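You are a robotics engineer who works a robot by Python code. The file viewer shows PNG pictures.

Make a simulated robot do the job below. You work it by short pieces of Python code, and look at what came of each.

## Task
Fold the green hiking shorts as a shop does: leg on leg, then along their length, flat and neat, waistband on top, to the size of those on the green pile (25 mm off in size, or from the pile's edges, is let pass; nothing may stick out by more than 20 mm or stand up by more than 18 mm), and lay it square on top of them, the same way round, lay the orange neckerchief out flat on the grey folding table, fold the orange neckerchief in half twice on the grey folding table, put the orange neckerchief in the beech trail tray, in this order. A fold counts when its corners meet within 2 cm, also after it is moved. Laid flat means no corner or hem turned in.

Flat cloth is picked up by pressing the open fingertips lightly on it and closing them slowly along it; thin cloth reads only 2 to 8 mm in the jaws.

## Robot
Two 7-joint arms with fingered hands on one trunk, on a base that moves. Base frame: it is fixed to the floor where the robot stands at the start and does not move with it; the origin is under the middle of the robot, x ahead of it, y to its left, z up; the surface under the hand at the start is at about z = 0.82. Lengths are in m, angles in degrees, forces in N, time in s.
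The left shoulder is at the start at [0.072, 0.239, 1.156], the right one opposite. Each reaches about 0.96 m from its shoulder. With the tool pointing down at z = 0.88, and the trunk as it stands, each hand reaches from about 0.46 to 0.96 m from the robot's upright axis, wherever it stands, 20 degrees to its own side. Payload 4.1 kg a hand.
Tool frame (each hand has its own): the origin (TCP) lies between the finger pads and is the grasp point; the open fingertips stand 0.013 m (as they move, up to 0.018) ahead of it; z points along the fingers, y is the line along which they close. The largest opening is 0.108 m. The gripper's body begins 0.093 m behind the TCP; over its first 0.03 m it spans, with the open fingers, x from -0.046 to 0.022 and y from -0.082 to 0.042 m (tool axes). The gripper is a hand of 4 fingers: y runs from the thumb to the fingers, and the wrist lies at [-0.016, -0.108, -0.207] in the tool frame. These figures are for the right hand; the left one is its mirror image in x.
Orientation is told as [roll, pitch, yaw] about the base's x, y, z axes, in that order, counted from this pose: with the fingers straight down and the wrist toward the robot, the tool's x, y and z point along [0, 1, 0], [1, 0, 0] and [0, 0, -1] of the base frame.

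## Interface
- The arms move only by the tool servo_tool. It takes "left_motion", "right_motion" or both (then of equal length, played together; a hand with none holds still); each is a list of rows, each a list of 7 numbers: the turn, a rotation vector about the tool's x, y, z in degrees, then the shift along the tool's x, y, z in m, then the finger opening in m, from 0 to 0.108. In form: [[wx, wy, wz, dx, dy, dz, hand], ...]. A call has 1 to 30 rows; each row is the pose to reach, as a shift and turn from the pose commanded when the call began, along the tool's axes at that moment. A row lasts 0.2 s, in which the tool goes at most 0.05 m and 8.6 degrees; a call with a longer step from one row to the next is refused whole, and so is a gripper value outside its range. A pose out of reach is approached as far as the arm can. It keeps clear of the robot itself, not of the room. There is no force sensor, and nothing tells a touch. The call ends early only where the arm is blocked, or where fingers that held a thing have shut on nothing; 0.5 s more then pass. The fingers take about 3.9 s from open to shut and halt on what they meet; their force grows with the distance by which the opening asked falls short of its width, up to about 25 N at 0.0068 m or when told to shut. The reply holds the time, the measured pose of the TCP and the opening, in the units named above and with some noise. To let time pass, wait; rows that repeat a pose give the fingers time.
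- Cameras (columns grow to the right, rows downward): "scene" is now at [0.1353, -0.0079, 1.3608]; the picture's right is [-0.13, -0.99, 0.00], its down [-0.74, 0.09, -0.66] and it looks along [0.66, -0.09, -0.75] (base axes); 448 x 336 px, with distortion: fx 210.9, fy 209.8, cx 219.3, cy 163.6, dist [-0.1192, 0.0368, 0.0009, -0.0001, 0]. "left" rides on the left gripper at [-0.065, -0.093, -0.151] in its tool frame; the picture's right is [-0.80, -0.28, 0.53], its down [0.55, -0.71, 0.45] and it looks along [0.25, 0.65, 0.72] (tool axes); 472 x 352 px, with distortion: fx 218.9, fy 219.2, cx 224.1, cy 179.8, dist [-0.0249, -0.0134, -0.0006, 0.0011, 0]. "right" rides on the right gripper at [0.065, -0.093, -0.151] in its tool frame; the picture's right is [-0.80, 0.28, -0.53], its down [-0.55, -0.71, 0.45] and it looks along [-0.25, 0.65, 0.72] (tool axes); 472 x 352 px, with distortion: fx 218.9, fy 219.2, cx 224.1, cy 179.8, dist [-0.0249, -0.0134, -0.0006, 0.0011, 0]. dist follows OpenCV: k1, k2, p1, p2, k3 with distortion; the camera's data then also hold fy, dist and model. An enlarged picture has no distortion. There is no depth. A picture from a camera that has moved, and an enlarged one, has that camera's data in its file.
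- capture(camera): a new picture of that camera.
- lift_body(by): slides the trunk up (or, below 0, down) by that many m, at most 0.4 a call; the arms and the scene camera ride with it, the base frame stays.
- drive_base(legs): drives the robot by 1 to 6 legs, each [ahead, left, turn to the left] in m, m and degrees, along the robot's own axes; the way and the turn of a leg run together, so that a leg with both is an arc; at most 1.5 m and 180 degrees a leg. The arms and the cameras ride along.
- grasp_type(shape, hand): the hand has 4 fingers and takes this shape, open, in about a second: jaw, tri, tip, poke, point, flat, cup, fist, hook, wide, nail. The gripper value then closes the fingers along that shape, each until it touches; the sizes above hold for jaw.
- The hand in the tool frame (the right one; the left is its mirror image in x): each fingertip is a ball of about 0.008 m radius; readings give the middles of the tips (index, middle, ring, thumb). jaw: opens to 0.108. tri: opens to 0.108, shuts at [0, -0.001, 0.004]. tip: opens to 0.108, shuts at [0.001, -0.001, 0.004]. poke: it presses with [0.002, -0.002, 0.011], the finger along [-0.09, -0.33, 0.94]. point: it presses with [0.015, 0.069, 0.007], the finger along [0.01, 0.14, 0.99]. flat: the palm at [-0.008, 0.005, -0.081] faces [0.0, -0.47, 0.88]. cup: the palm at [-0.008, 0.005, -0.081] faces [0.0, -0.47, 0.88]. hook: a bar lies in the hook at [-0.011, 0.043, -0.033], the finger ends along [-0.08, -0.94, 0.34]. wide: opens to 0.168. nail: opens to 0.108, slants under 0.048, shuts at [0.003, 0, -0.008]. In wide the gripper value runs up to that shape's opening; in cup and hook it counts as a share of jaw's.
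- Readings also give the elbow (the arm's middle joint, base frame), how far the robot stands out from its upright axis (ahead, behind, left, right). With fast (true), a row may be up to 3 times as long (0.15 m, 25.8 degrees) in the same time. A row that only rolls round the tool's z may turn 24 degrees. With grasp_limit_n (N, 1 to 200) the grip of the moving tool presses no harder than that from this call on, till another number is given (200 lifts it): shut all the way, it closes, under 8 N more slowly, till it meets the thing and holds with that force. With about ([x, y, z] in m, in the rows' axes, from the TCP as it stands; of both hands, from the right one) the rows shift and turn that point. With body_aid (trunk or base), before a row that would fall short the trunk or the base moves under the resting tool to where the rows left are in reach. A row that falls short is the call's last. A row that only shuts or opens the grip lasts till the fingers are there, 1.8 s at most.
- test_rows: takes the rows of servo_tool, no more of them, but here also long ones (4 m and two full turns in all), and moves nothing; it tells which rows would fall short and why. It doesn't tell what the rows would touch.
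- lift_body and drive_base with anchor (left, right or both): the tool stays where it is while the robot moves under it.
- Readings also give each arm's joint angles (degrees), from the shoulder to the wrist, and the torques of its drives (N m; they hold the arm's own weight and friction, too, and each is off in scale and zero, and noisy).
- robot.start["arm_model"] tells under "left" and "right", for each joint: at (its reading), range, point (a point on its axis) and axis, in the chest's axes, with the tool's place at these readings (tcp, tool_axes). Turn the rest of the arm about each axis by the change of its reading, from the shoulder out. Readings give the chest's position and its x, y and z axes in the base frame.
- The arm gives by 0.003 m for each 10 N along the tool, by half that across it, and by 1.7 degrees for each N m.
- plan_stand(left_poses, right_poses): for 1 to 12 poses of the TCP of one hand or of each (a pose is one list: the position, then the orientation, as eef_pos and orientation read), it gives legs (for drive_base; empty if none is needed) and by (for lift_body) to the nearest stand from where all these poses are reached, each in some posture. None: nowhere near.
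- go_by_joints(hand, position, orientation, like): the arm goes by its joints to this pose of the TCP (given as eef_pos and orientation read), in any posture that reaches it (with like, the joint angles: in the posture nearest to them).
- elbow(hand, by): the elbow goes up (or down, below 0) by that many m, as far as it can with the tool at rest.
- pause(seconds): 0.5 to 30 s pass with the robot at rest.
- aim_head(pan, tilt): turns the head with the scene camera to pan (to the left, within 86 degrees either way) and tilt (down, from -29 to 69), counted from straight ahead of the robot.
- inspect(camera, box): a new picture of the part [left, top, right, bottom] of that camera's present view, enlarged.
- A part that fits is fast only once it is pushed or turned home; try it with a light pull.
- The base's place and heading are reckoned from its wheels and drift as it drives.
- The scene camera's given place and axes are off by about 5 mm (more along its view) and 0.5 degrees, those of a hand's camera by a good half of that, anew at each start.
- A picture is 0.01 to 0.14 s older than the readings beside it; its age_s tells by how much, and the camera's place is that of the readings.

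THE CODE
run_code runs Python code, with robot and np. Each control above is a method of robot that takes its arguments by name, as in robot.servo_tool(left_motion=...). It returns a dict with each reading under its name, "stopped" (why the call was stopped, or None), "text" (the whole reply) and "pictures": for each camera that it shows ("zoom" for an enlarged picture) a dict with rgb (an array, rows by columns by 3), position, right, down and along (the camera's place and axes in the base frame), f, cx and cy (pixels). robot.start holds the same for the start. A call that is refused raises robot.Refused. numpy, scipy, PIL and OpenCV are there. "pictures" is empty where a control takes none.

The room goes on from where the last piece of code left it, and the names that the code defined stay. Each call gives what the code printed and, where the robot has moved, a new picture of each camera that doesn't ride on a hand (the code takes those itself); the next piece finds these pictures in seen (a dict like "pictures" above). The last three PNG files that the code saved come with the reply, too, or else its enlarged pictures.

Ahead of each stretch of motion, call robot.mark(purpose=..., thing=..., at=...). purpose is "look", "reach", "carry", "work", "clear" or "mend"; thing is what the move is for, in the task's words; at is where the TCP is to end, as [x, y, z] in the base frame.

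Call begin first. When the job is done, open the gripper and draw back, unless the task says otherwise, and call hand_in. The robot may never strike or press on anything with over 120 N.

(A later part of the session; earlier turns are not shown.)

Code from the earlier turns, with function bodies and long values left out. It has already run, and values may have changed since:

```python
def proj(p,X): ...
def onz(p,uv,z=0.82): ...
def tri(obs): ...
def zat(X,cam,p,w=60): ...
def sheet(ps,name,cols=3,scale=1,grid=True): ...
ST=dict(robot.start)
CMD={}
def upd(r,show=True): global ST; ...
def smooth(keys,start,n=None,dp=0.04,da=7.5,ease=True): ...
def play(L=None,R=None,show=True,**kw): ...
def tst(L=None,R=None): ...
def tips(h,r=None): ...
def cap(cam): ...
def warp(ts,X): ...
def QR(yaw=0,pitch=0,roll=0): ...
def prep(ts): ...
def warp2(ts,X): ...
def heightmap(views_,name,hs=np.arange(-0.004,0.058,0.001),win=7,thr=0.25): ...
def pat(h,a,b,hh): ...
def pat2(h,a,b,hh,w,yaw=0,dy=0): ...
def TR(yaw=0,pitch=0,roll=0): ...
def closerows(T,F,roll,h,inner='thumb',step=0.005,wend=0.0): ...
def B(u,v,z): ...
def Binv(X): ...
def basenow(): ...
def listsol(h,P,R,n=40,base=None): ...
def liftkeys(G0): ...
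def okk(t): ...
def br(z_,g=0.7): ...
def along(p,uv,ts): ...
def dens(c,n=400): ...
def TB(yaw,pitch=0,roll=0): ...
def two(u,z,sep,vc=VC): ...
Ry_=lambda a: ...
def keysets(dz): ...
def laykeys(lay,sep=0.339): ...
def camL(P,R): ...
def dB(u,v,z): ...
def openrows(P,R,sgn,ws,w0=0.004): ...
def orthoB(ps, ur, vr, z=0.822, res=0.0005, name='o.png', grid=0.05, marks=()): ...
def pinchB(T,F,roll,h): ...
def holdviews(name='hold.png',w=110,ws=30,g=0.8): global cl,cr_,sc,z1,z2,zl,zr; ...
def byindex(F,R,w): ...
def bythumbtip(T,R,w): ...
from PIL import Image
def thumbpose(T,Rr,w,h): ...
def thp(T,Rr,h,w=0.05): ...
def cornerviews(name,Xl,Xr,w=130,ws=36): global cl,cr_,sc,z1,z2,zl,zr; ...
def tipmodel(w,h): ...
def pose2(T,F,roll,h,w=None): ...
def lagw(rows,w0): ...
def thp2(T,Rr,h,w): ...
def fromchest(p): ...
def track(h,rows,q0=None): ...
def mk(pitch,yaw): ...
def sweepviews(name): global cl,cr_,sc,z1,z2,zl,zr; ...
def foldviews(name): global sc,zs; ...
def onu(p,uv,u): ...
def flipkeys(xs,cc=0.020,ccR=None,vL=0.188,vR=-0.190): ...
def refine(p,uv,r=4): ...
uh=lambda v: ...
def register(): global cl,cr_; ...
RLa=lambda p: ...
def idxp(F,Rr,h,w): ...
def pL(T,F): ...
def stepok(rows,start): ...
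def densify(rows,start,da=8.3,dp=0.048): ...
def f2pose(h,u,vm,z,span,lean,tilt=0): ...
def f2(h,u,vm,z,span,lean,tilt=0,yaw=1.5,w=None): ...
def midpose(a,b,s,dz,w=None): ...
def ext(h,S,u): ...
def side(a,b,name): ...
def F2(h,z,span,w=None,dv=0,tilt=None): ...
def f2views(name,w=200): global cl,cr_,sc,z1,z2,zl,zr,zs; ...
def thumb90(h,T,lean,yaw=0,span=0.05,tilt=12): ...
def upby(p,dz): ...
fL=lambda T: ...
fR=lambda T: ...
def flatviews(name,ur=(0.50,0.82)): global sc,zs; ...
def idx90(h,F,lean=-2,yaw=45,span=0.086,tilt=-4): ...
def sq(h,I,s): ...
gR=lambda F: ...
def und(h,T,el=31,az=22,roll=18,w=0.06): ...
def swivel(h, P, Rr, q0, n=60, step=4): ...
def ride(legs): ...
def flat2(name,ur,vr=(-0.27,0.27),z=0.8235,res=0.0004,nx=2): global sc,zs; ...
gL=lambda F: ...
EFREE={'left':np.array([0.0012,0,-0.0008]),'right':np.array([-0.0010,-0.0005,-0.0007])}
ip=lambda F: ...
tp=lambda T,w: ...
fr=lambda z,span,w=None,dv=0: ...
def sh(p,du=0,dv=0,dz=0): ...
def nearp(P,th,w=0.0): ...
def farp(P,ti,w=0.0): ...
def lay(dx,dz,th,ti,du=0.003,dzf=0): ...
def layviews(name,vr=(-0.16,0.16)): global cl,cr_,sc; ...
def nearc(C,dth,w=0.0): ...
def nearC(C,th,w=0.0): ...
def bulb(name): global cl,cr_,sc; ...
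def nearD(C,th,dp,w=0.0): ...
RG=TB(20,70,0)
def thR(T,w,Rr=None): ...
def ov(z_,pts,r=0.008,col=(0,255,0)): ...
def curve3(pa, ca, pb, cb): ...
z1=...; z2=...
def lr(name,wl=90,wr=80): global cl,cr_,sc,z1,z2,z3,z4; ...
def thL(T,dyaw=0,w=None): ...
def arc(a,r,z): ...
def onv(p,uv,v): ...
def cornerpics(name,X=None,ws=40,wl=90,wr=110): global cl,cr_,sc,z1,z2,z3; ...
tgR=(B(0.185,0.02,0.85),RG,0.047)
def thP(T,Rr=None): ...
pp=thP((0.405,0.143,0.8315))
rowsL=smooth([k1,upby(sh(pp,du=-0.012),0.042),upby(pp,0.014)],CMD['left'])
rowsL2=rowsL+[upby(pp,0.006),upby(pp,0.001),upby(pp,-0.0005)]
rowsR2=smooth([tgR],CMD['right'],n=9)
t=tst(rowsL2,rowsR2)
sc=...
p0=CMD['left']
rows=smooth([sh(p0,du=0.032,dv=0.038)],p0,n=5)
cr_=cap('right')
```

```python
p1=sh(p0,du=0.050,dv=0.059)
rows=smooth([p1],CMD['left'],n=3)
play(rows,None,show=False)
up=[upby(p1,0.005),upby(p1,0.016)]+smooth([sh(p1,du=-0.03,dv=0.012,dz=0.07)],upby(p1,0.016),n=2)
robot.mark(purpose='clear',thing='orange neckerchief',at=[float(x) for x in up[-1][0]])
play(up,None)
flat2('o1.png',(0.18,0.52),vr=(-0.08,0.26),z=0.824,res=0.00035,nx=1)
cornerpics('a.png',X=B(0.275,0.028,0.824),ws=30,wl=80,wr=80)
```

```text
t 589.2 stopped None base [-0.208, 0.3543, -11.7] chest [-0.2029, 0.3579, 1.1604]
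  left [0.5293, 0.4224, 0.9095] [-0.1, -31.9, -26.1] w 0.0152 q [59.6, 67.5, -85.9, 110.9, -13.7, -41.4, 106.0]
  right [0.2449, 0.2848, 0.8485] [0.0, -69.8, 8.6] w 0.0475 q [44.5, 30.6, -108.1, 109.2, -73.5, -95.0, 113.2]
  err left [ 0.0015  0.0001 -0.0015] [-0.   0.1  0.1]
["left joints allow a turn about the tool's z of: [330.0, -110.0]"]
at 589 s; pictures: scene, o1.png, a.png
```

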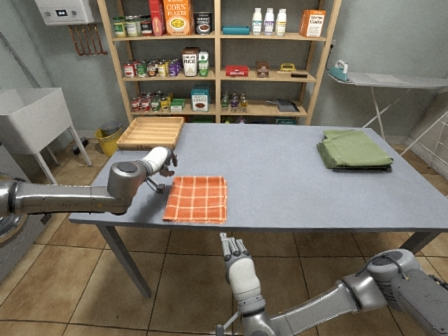

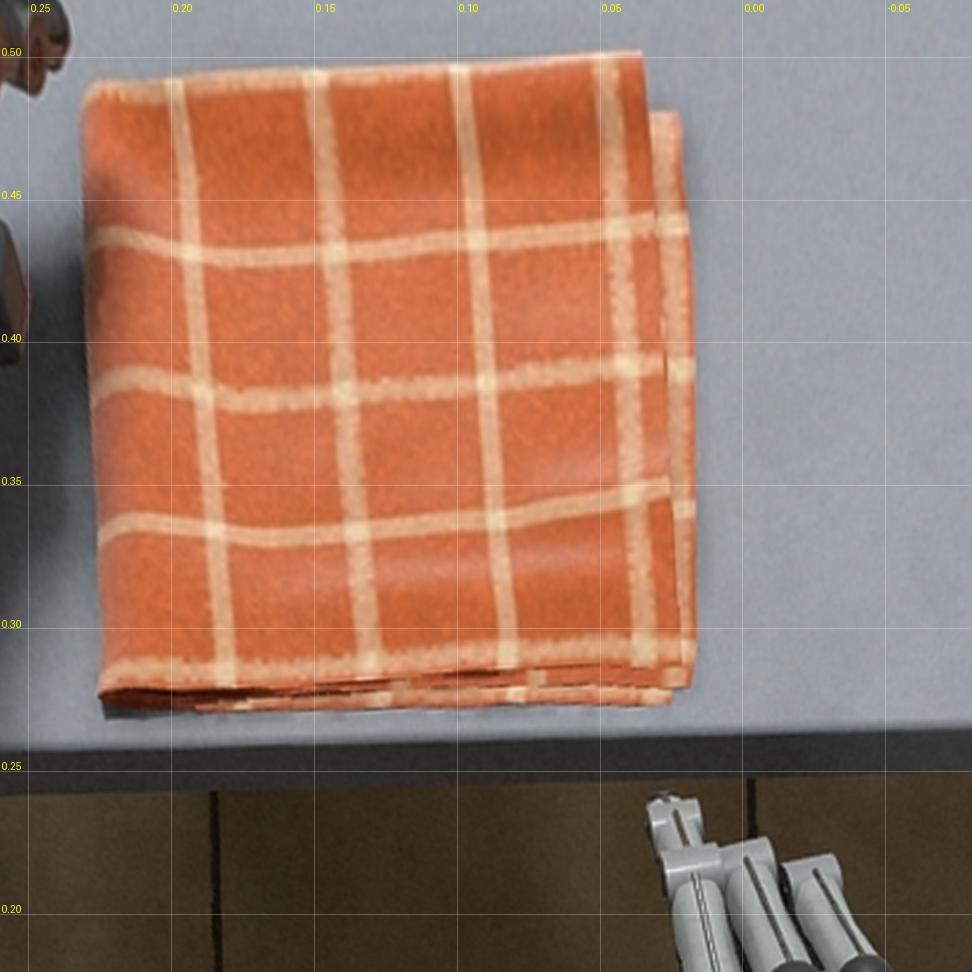

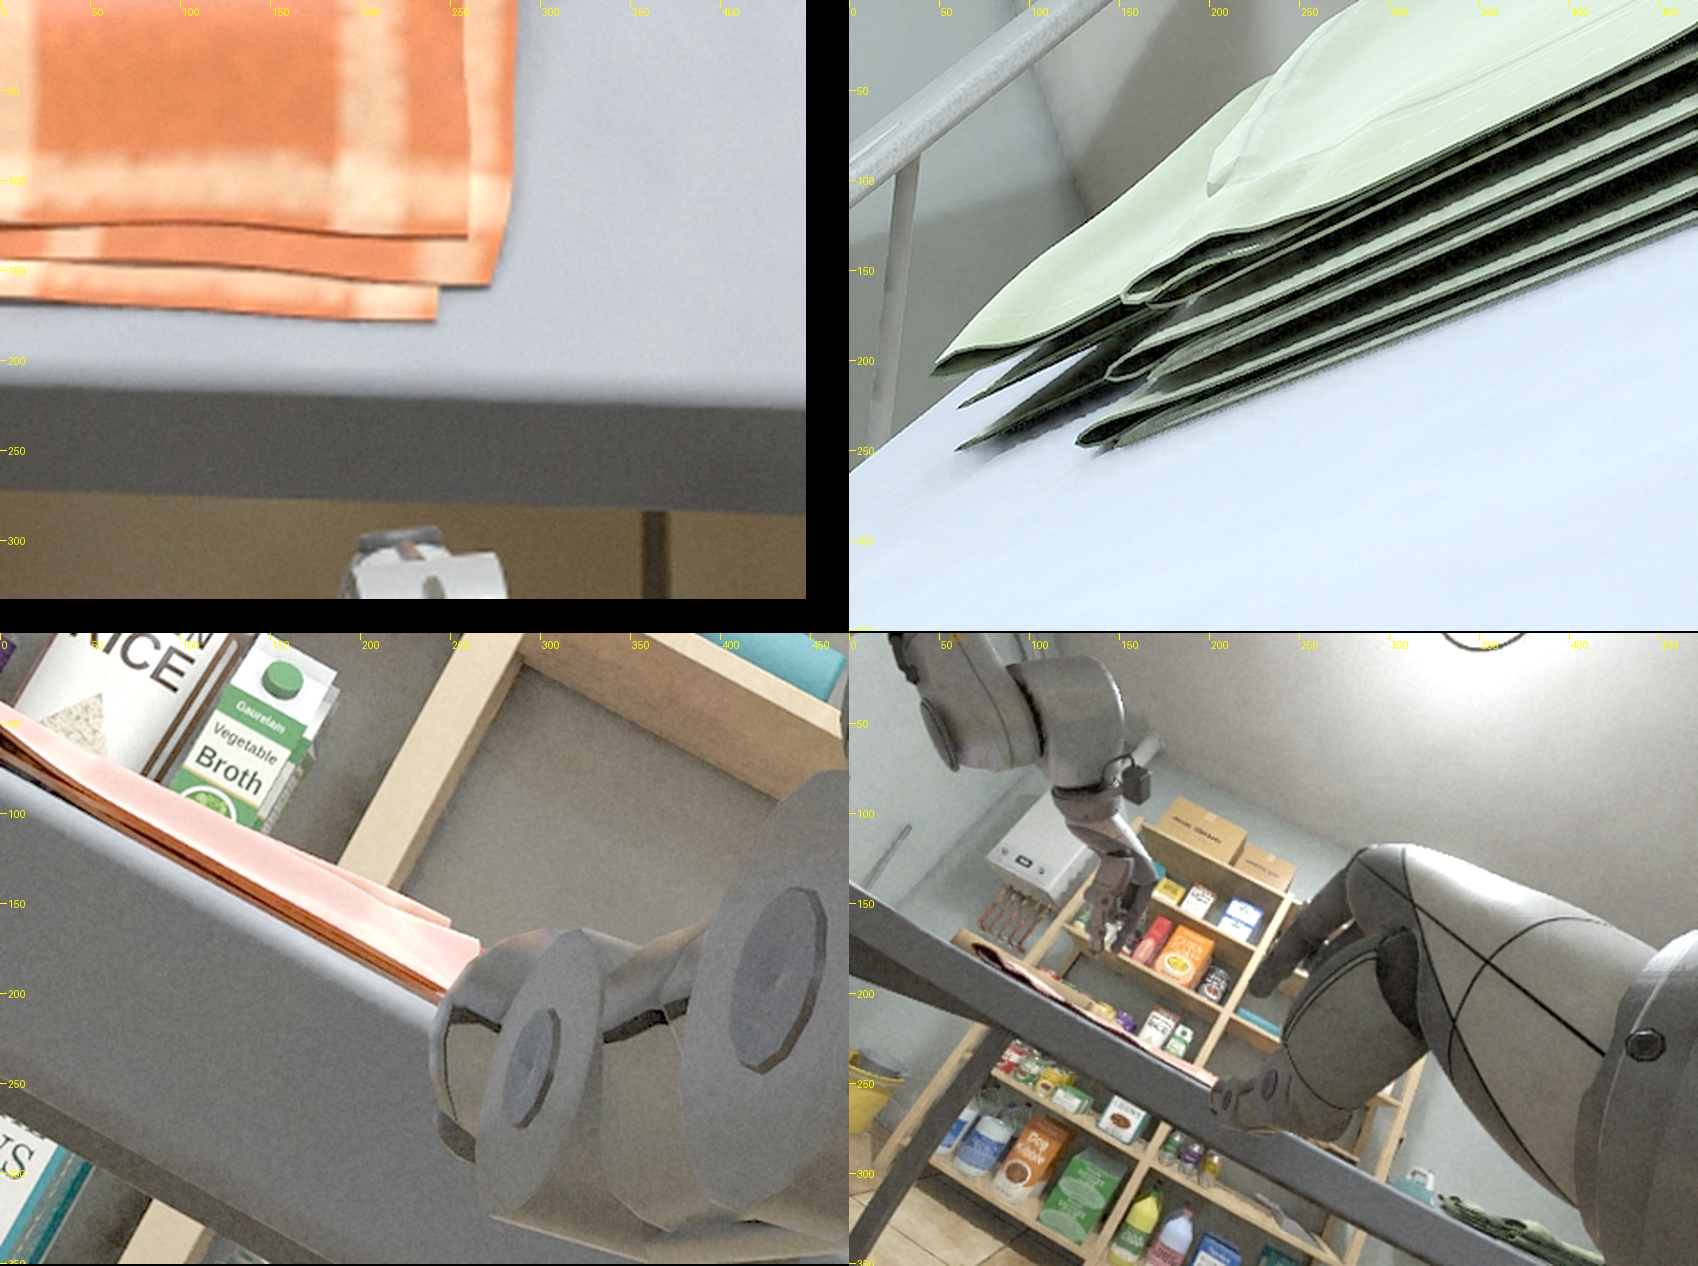

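```python
for k,uv,z in (('TR',(259,131),0.8255),('LL',(272,158),0.823),('TL',(242,178),0.821)): print(k,Binv(onz(z1,np.array(uv,float),z)).round(4))
tg=(B(0.195,-0.045,0.857),RG,0.047)
rows=smooth([tg],CMD['right'],n=3)
robot.mark(purpose='look',thing='orange neckerchief',at=[float(x) for x in tg[0]])
play(None,rows)
upd(robot.pause(seconds=1.0),False)
sc=cap('scene'); cr_=cap('right')
z3=zat(B(0.283,0.028,0.824),'right',cr_,w=36); z4=zat(B(0.283,0.05,0.824),'right',cr_,w=78)
z5=zat(B(0.40,0.03,0.828),'scene',sc,w=30); z1=zat(B(0.30,0.028,0.824),'scene',sc,w=30)
sheet([br(z3,0.45),br(z4,0.45),br(z5,0.65),br(z1,0.65)],'a.png',2,1.9)
print(Binv(cr_['position']))
```

```text
TR [0.2855 0.0215 0.8255]
LL [0.2801 0.0182 0.823 ]
TL [0.2757 0.0249 0.821 ]
t 590.2 stopped None base [-0.208, 0.3543, -11.7] chest [-0.2033, 0.3574, 1.16]
  left [0.5289, 0.422, 0.9097] [-0.1, -31.9, -26.2] w 0.0152 q [59.7, 67.5, -85.9, 110.9, -13.7, -41.4, 106.0]
  right [0.2409, 0.219, 0.8562] [0.1, -69.8, 8.6] w 0.0475 q [45.9, 40.9, -110.2, 113.7, -75.7, -94.1, 118.9]
  err right [-0.0012  0.0001 -0.0008] [ 0.   0.2 -0. ]
["right joints allow a turn about the tool's z of: [150.0, -200.0]"]
[ 0.0065 -0.0432  0.8185]
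at 591 s; pictures: scene, a.png
```

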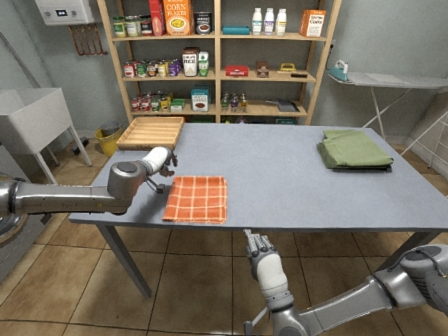

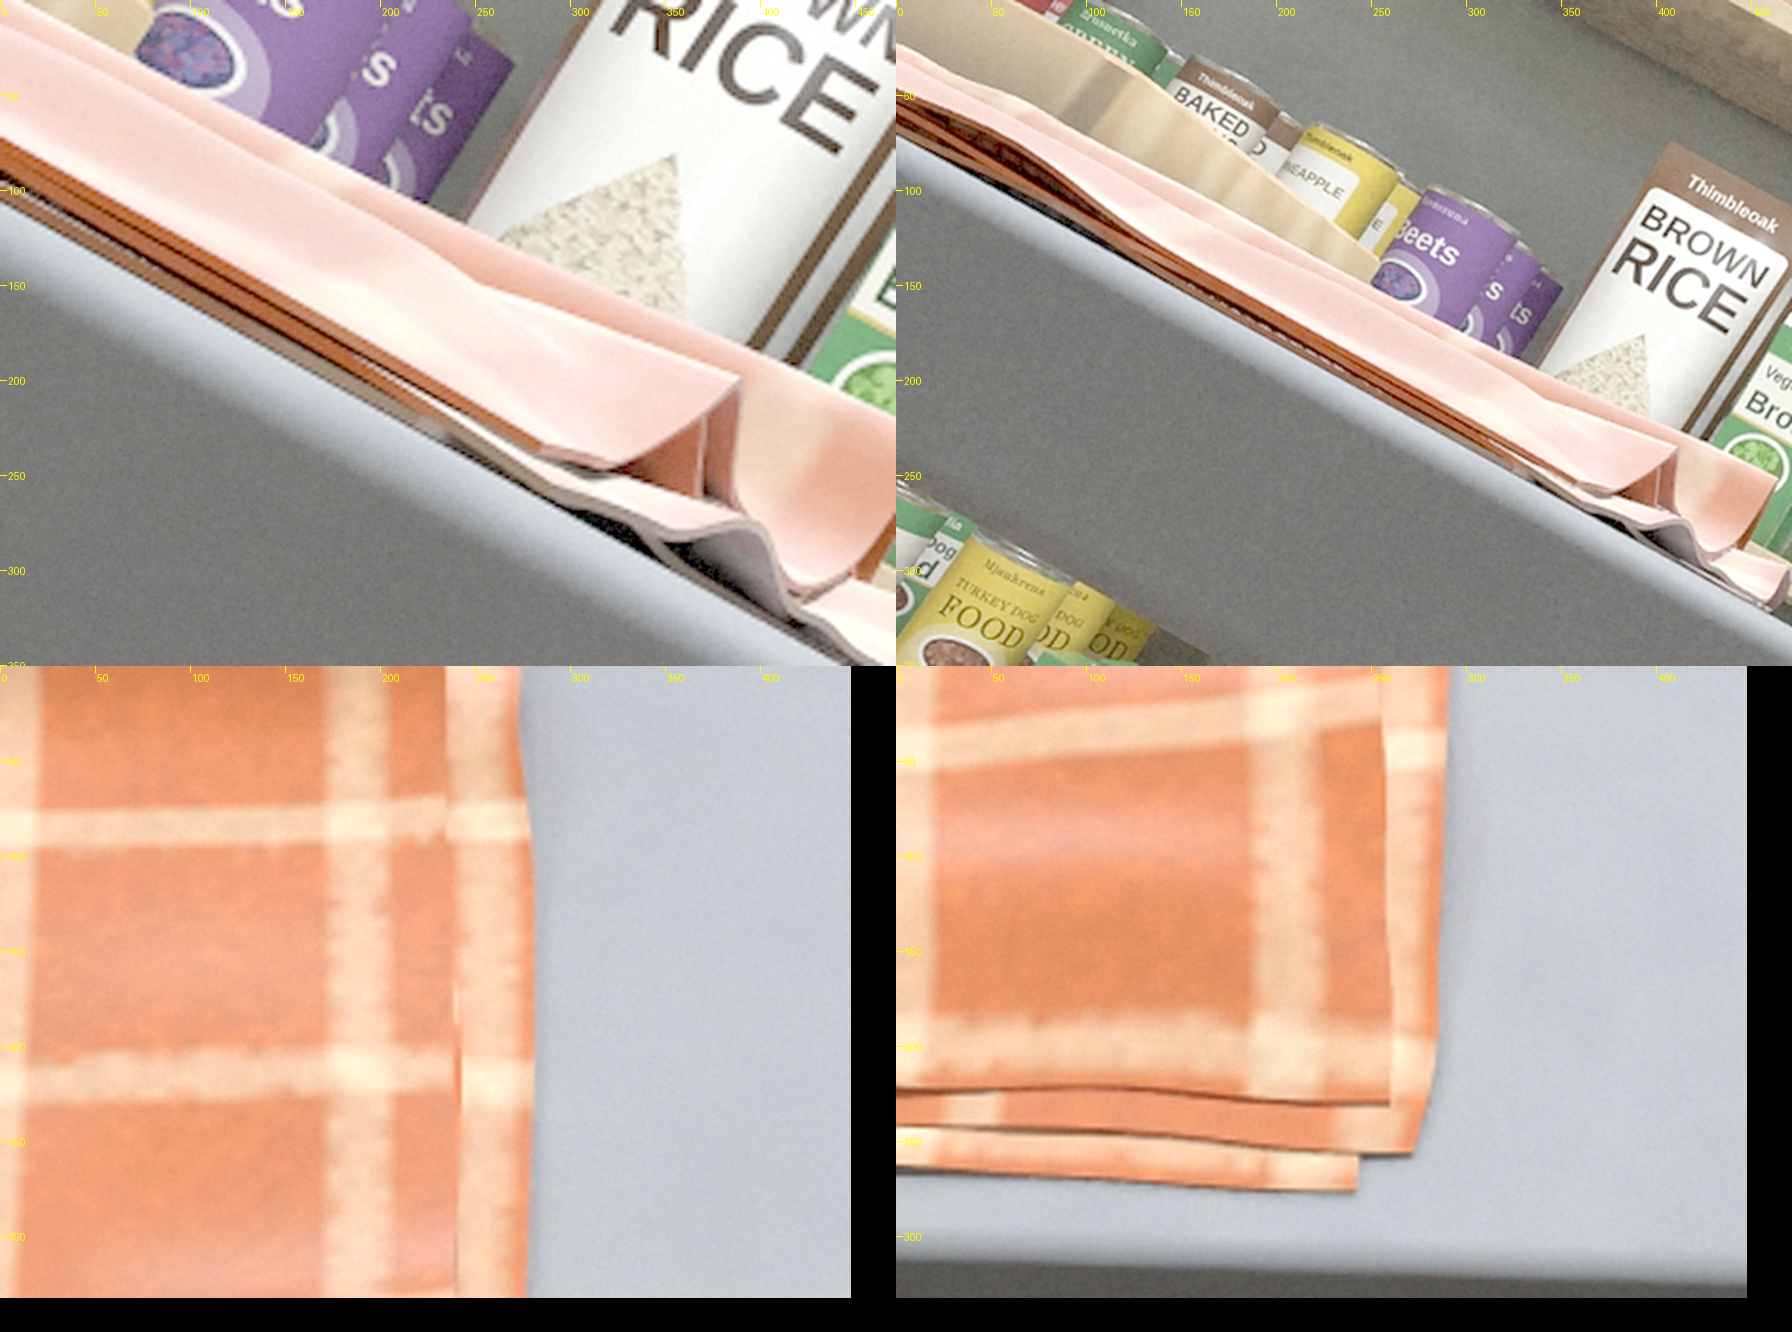

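```python
def rotv(z_,ang,s=3,g=0.45):
    im=Image.fromarray(br(z_,g)['rgb']); im=im.resize((im.width*s,im.height*s),Image.BICUBIC).rotate(ang,Image.BICUBIC)
    return im
za=zat(B(0.283,0.027,0.8235),'right',cr_,w=20); zb=zat(B(0.283,0.05,0.8235),'right',cr_,w=24)
a=rotv(za,28.5); b=rotv(zb,28)
im=Image.new('RGB',(a.width,900)); im.paste(a.crop((0,a.height//2-225,a.width,a.height//2+225)),(0,0)); im.paste(b.crop((0,b.height//2-225,b.width,b.height//2+225)),(0,450)); im.save('a.png')
sheet([br(za,0.45)],'b.png',1,2.6)
for k,P in (('TR',(0.2855,0.0215,0.8255)),('LL',(0.2801,0.0182,0.823)),('TL',(0.2757,0.0249,0.821))): print(k,proj(za,B(*P)).round(0))
```

```text
TR [306. 191.]
LL [310. 221.]
TL [233. 202.]
at 591 s; pictures: a.png, b.png
```

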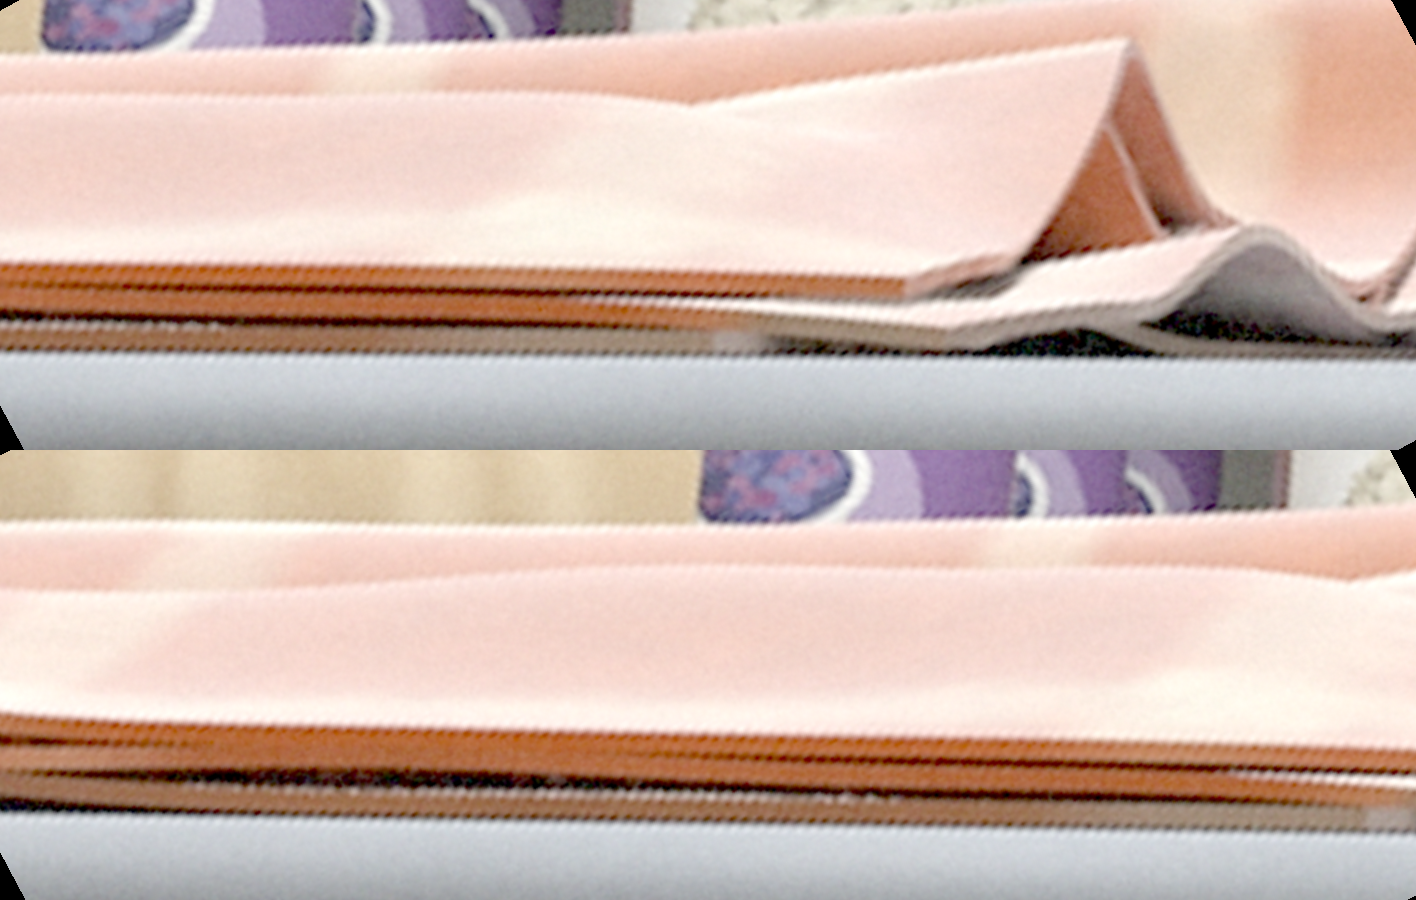

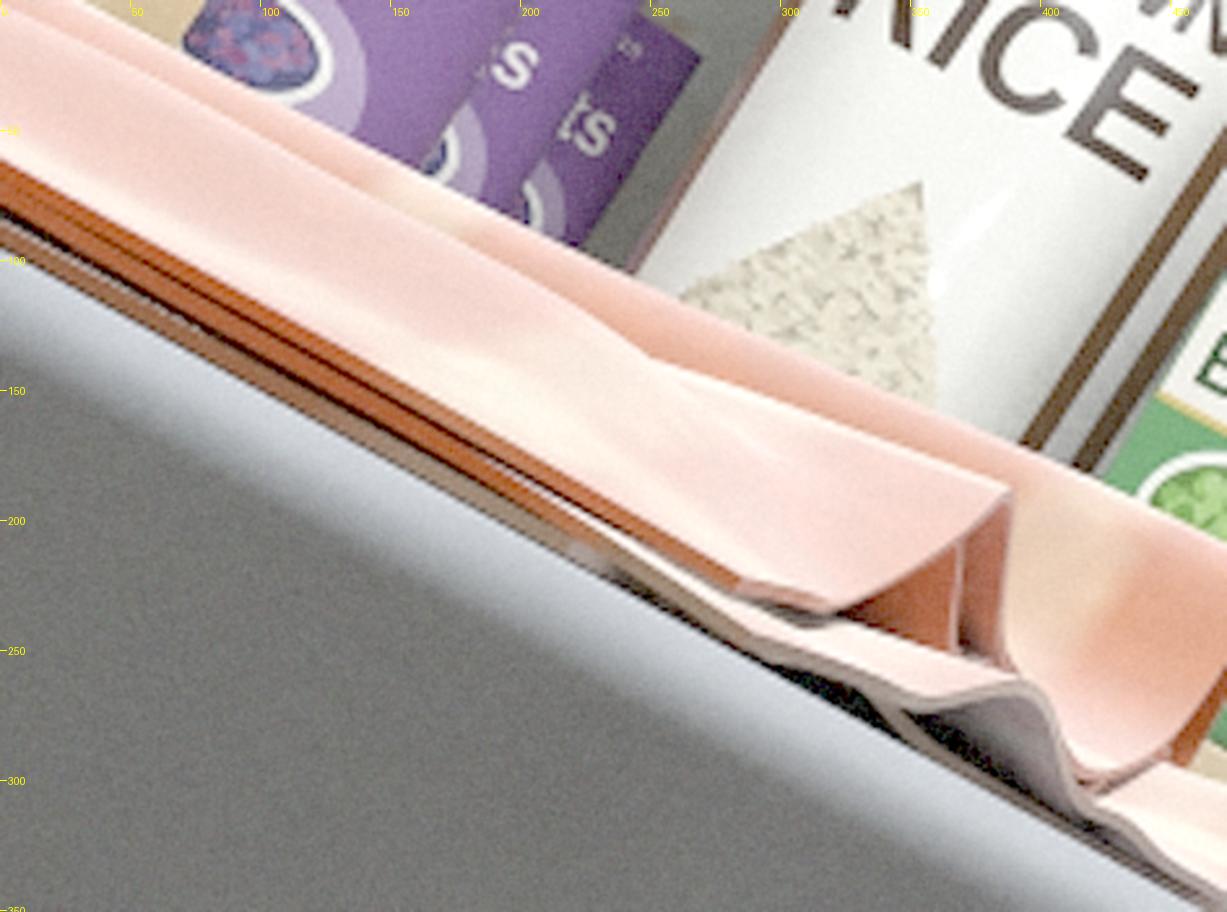

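```python
print('LL stripe',Binv(onz(z5,np.array((262,231.)),0.8212)).round(4),'LR stripe',Binv(onz(z5,np.array((240,187.)),0.8228)).round(4),'TR stripe',Binv(onz(z5,np.array((230,223.)),0.8228)).round(4))
tR=np.array(ST['right_fingertips'][3]); tL=np.array(ST['left_fingertips'][3]); print(tR,tL)
RPR=TB(15,32,0)
def thQ(T,Rr=None):
    Rr=RPR if Rr is None else Rr
    return (B(*T)-Rr@tR-EFREE['right'],Rr,CMD['right'][2])
pR=thQ((0.326,0.048,0.831)); pL=thP((0.321,0.196,0.831))
rowsR=smooth([thQ((0.215,-0.01,0.858),TB(18,58,0)),thQ((0.30,0.042,0.868),TB(15,37,0)),upby(pR,0.016)],CMD['right'])
rowsL=smooth([upby(sh(pL,du=0.02),0.05),upby(pL,0.022)],CMD['left'],n=len(rowsR))
rowsR+=[upby(pR,0.006),upby(pR,0.0),upby(pR,-0.002)]; rowsL+=[upby(pL,0.008),upby(pL,0.0),upby(pL,-0.003)]
for r_,(q,lo,el) in zip(rowsR,track('right',rowsR)): print(Binv(r_[0]+r_[1]@tR).round(3),q.round(0),round(lo,3),Binv(el).round(3))
t=tst(rowsL,rowsR); print(t)
if okk(t):
    robot.mark(purpose='reach',thing='orange neckerchief',at=[float(x) for x in pR[0]])
    play(rowsL,rowsR)
    for h in('left','right'): print(h,Binv(tips(h)[3]).round(4),ST[h+'_fingertips'][3])
    flat2('o1.png',(0.18,0.52),vr=(-0.08,0.26),z=0.822,res=0.00035,nx=1)
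    cr_=cap('right'); cl=cap('left'); sheet([br(cl,0.7),br(cr_,0.7)],'a.png',2,1.9)
```

```text
LL stripe [0.389  0.0212 0.8212] LR stripe [0.4027 0.0276 0.8228] TR stripe [0.3898 0.0296 0.8228]
[-0.0033 -0.0314  0.0028] [ 0.     -0.016   0.0035]
[ 0.196 -0.036  0.84 ] [  48.   39. -108.  117.  -69.  -92.  114.] 0.746 [ 0.075 -0.427  0.955]
[ 0.208 -0.018  0.855] [  50.   38. -105.  121.  -60.  -91.  109.] 0.78 [ 0.089 -0.413  0.961]
[0.23  0.003 0.861] [  52.   36. -101.  122.  -48.  -90.  105.] 0.812 [ 0.105 -0.395  0.969]
[0.261 0.025 0.865] [ 56.  33. -96. 120. -34. -87. 103.] 0.843 [ 0.124 -0.374  0.983]
[0.291 0.04  0.868] [ 59.  31. -92. 118. -21. -84. 100.] 0.87 [ 0.14  -0.358  1.001]
[0.312 0.045 0.864] [ 61.  31. -90. 115. -14. -81.  99.] 0.881 [ 0.148 -0.35   1.012]
[0.327 0.049 0.848] [ 62.  30. -89. 111. -11. -78.  99.] 0.874 [ 0.15  -0.345  1.012]
[0.327 0.049 0.838] [ 61.  30. -90. 110. -12. -77. 100.] 0.865 [ 0.148 -0.344  1.007]
[0.327 0.049 0.832] [ 61.  30. -90. 109. -12. -77. 100.] 0.859 [ 0.147 -0.344  1.004]
[0.327 0.049 0.83 ] [ 61.  30. -90. 109. -12. -77. 100.] 0.857 [ 0.146 -0.344  1.003]
every row is in reach
t 593.7 stopped None base [-0.208, 0.3543, -11.7] chest [-0.204, 0.3582, 1.1603]
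  left [0.4233, 0.4257, 0.8409] [-0.1, -32.0, -26.2] w 0.0152 q [48.0, 66.9, -88.5, 120.9, -28.4, -53.4, 110.1]
  right [0.4129, 0.2903, 0.8489] [-0.3, -31.9, 4.0] w 0.0475 q [60.6, 30.2, -91.2, 109.8, -13.0, -76.8, 100.6]
  err left [0.0011 0.0004 0.0007] [-0.1  0.   0. ]
  err right [-0.0018  0.0005  0.0002] [-0.3  0.1  0.1]
["left joints allow a turn about the tool's z of: [320.0, -70.0]", "right joints allow a turn about the tool's z of: [70.0, -220.0]"]
left [0.3217 0.1958 0.8303] [-0.0003, -0.0147, 0.0033]
right [0.3257 0.0505 0.8322] [-0.0017, -0.0293, 0.0015]
at 594 s; pictures: scene, o1.png, a.png
```

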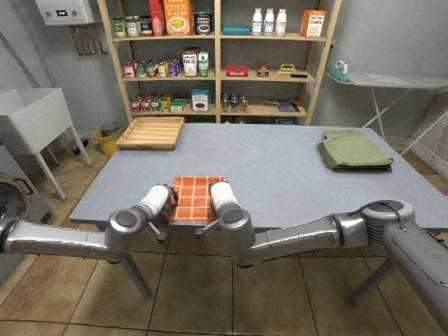

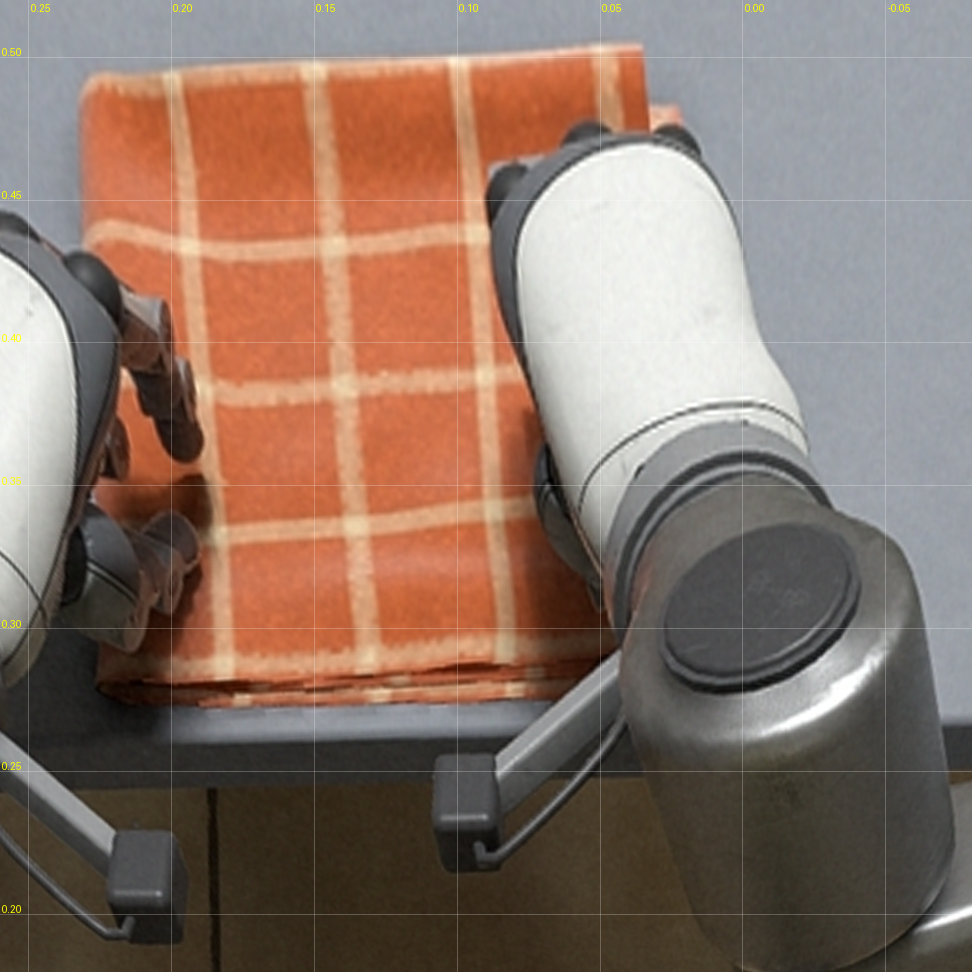

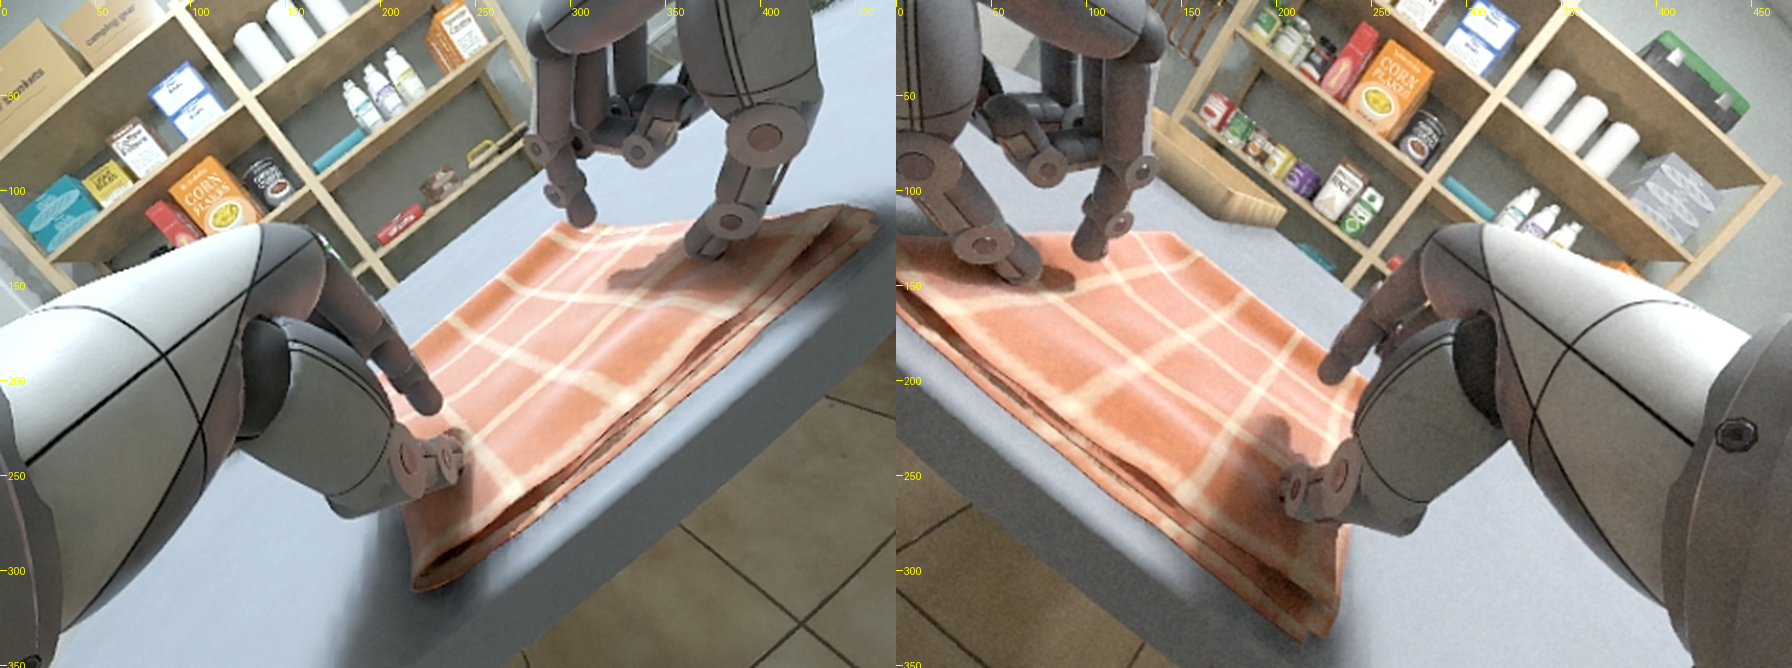

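```python
def hc(name,X,wl=60,wr=80):
    global cl,cr_,z2,z3
    cl=cap('left'); cr_=cap('right')
    z2=zat(X,'left',cl,w=wl); z3=zat(X,'right',cr_,w=wr)
    sheet([br(z2,0.55),br(z3,0.55)],name,2,2.0)
hc('a.png',B(0.285,0.028,0.823))
```

```text
at 594 s; pictures: a.png
```

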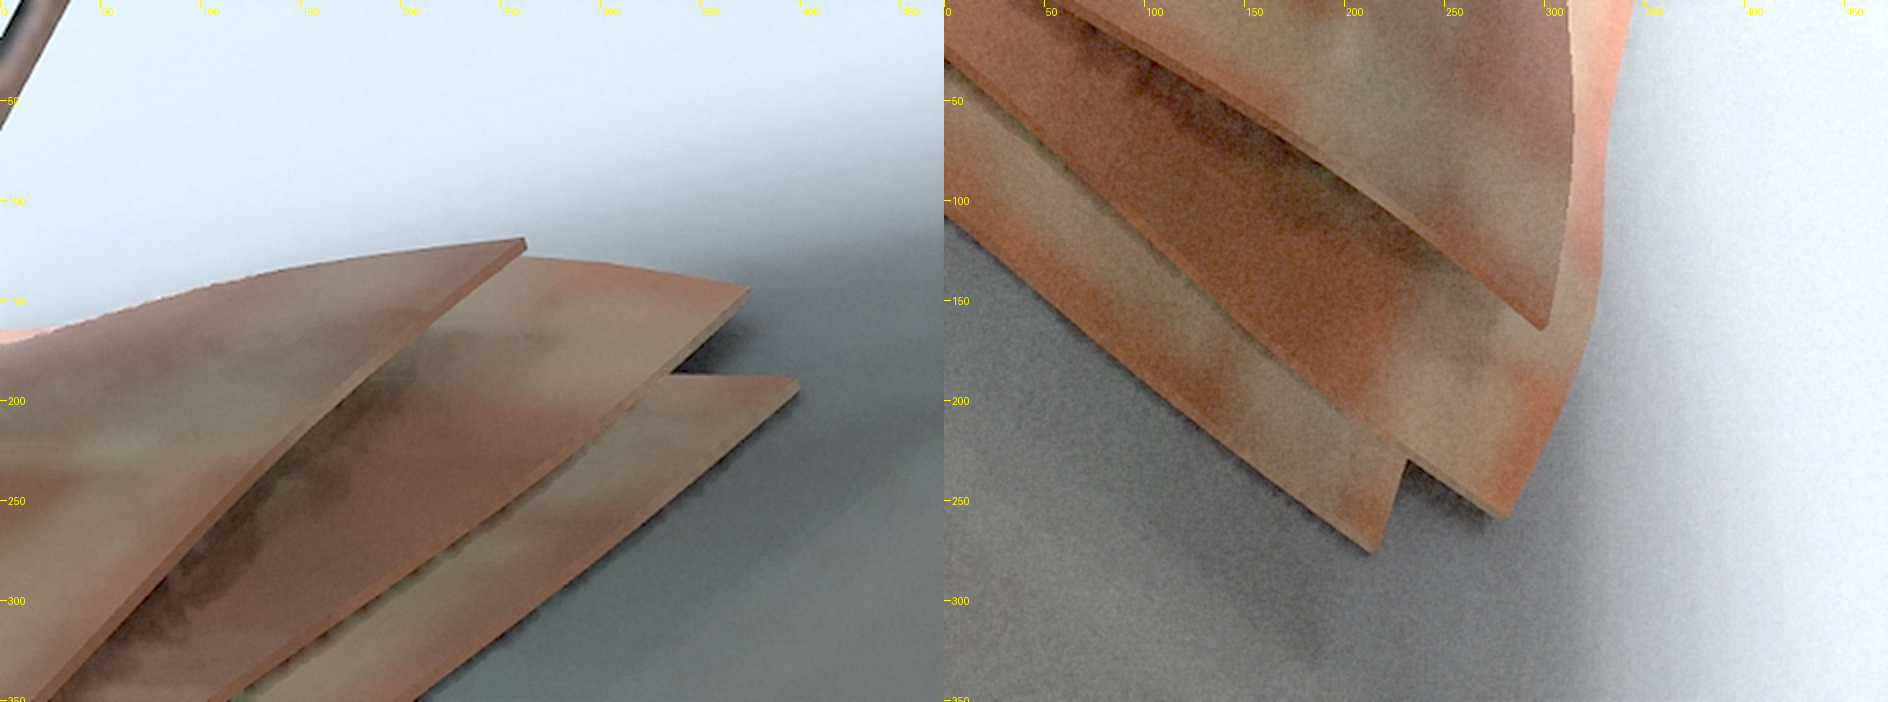

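```python
def cor3(obs):
    out={}
    for k,(a,b) in obs.items():
        X,res=tri([(z2,np.array(a,float)),(z3,np.array(b,float))]); out[k]=Binv(X); print(k,out[k].round(4),res)
    return out
c0=cor3({'TR':((262,122),(300,163)),'LL':((374,146),(281,258)),'TL':((399,192),(215,276))})
pL0=CMD['left']; pR0=CMD['right']
ss=(0.3,0.7,1.0)
robot.mark(purpose='work',thing='orange neckerchief',at=[float(x) for x in sh(pR0,du=-0.043)[0]])
play([sh(pL0,du=-0.011*s) for s in ss],[sh(pR0,du=-0.011*s) for s in ss])
for h in('left','right'): print(h,Binv(tips(h)[3]).round(4),ST[h+'_fingertips'][3])
hc('a.png',B(0.274,0.028,0.823))
```

```text
TR [0.2868 0.023  0.8273] [array([-3.3, -1.2]), array([-1.1,  2.8])]
LL [0.2812 0.0198 0.8213] [array([-3.5, -1. ]), array([-1. ,  2.9])]
TL [0.2754 0.0264 0.8201] [array([-2.6, -0.8]), array([-0.8,  2.2])]
t 594.8 stopped None base [-0.208, 0.3543, -11.7] chest [-0.2036, 0.3582, 1.1602]
  left [0.4128, 0.428, 0.8409] [-0.1, -32.1, -26.1] w 0.0158 q [46.9, 67.4, -88.5, 122.5, -29.3, -54.5, 109.9]
  right [0.4039, 0.2925, 0.8492] [-0.3, -32.0, 4.0] w 0.0475 q [60.0, 30.1, -91.3, 111.2, -13.8, -78.3, 100.3]
  err left [0.0014 0.0005 0.0007] [-0.1 -0.1  0.1]
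  err right [0.     0.0005 0.0005] [-0.3 -0.   0.1]
["left joints allow a turn about the tool's z of: [320.0, -70.0]", "right joints allow a turn about the tool's z of: [70.0, -210.0]"]
left [0.311  0.196  0.8303] [-0.0003, -0.0147, 0.0033]
right [0.3168 0.0514 0.8323] [-0.0013, -0.029, 0.0018]
at 595 s; pictures: scene, a.png
```

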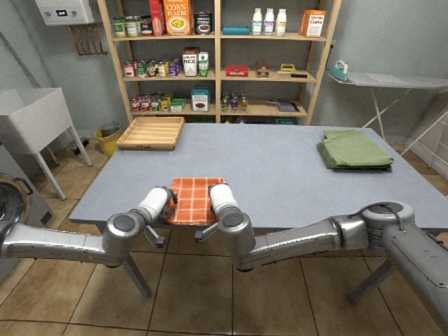

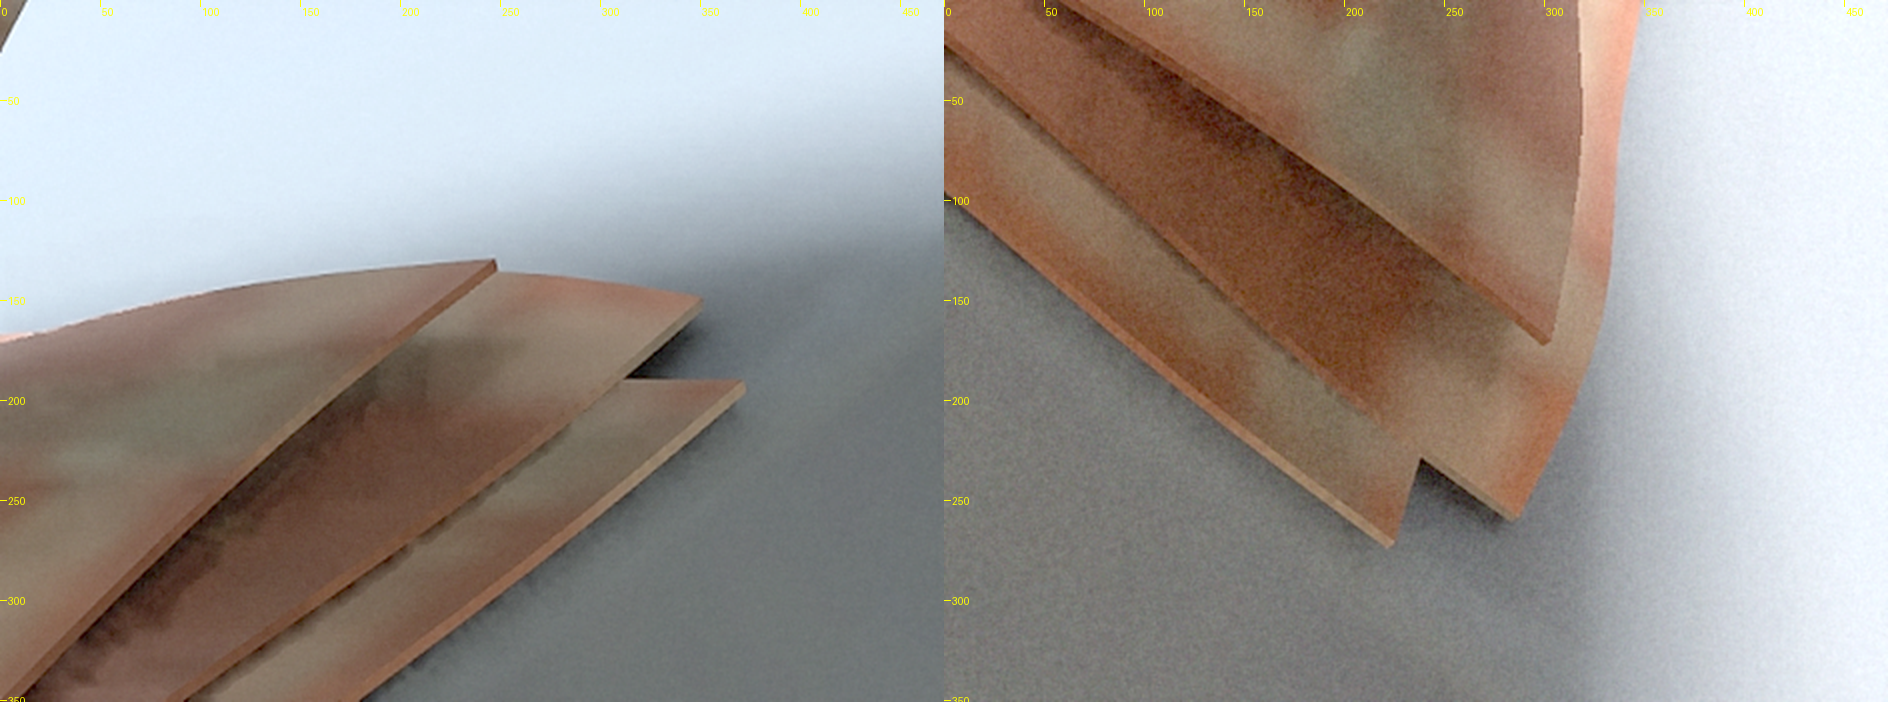

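```python
c1=cor3({'TR':((247,133),(302,170)),'LL':((350,151),(287,259)),'TL':((371,193),(223,273))})
for k in c1: print(k,(c1[k]-c0[k]).round(4))
flat2('o1.png',(0.18,0.52),vr=(-0.08,0.26),z=0.822,res=0.00035,nx=1)
```

```text
TR [0.2778 0.023  0.8262] [array([-3.6, -1.2]), array([-1.1,  3.1])]
LL [0.2724 0.0199 0.821 ] [array([-2.9, -0.9]), array([-0.8,  2.5])]
TL [0.2666 0.0267 0.8204] [array([-2.2, -0.6]), array([-0.7,  1.9])]
TR [-0.009  0.    -0.001]
LL [-0.0088  0.0001 -0.0003]
TL [-0.0088  0.0003  0.0003]
at 595 s; pictures: o1.png
```

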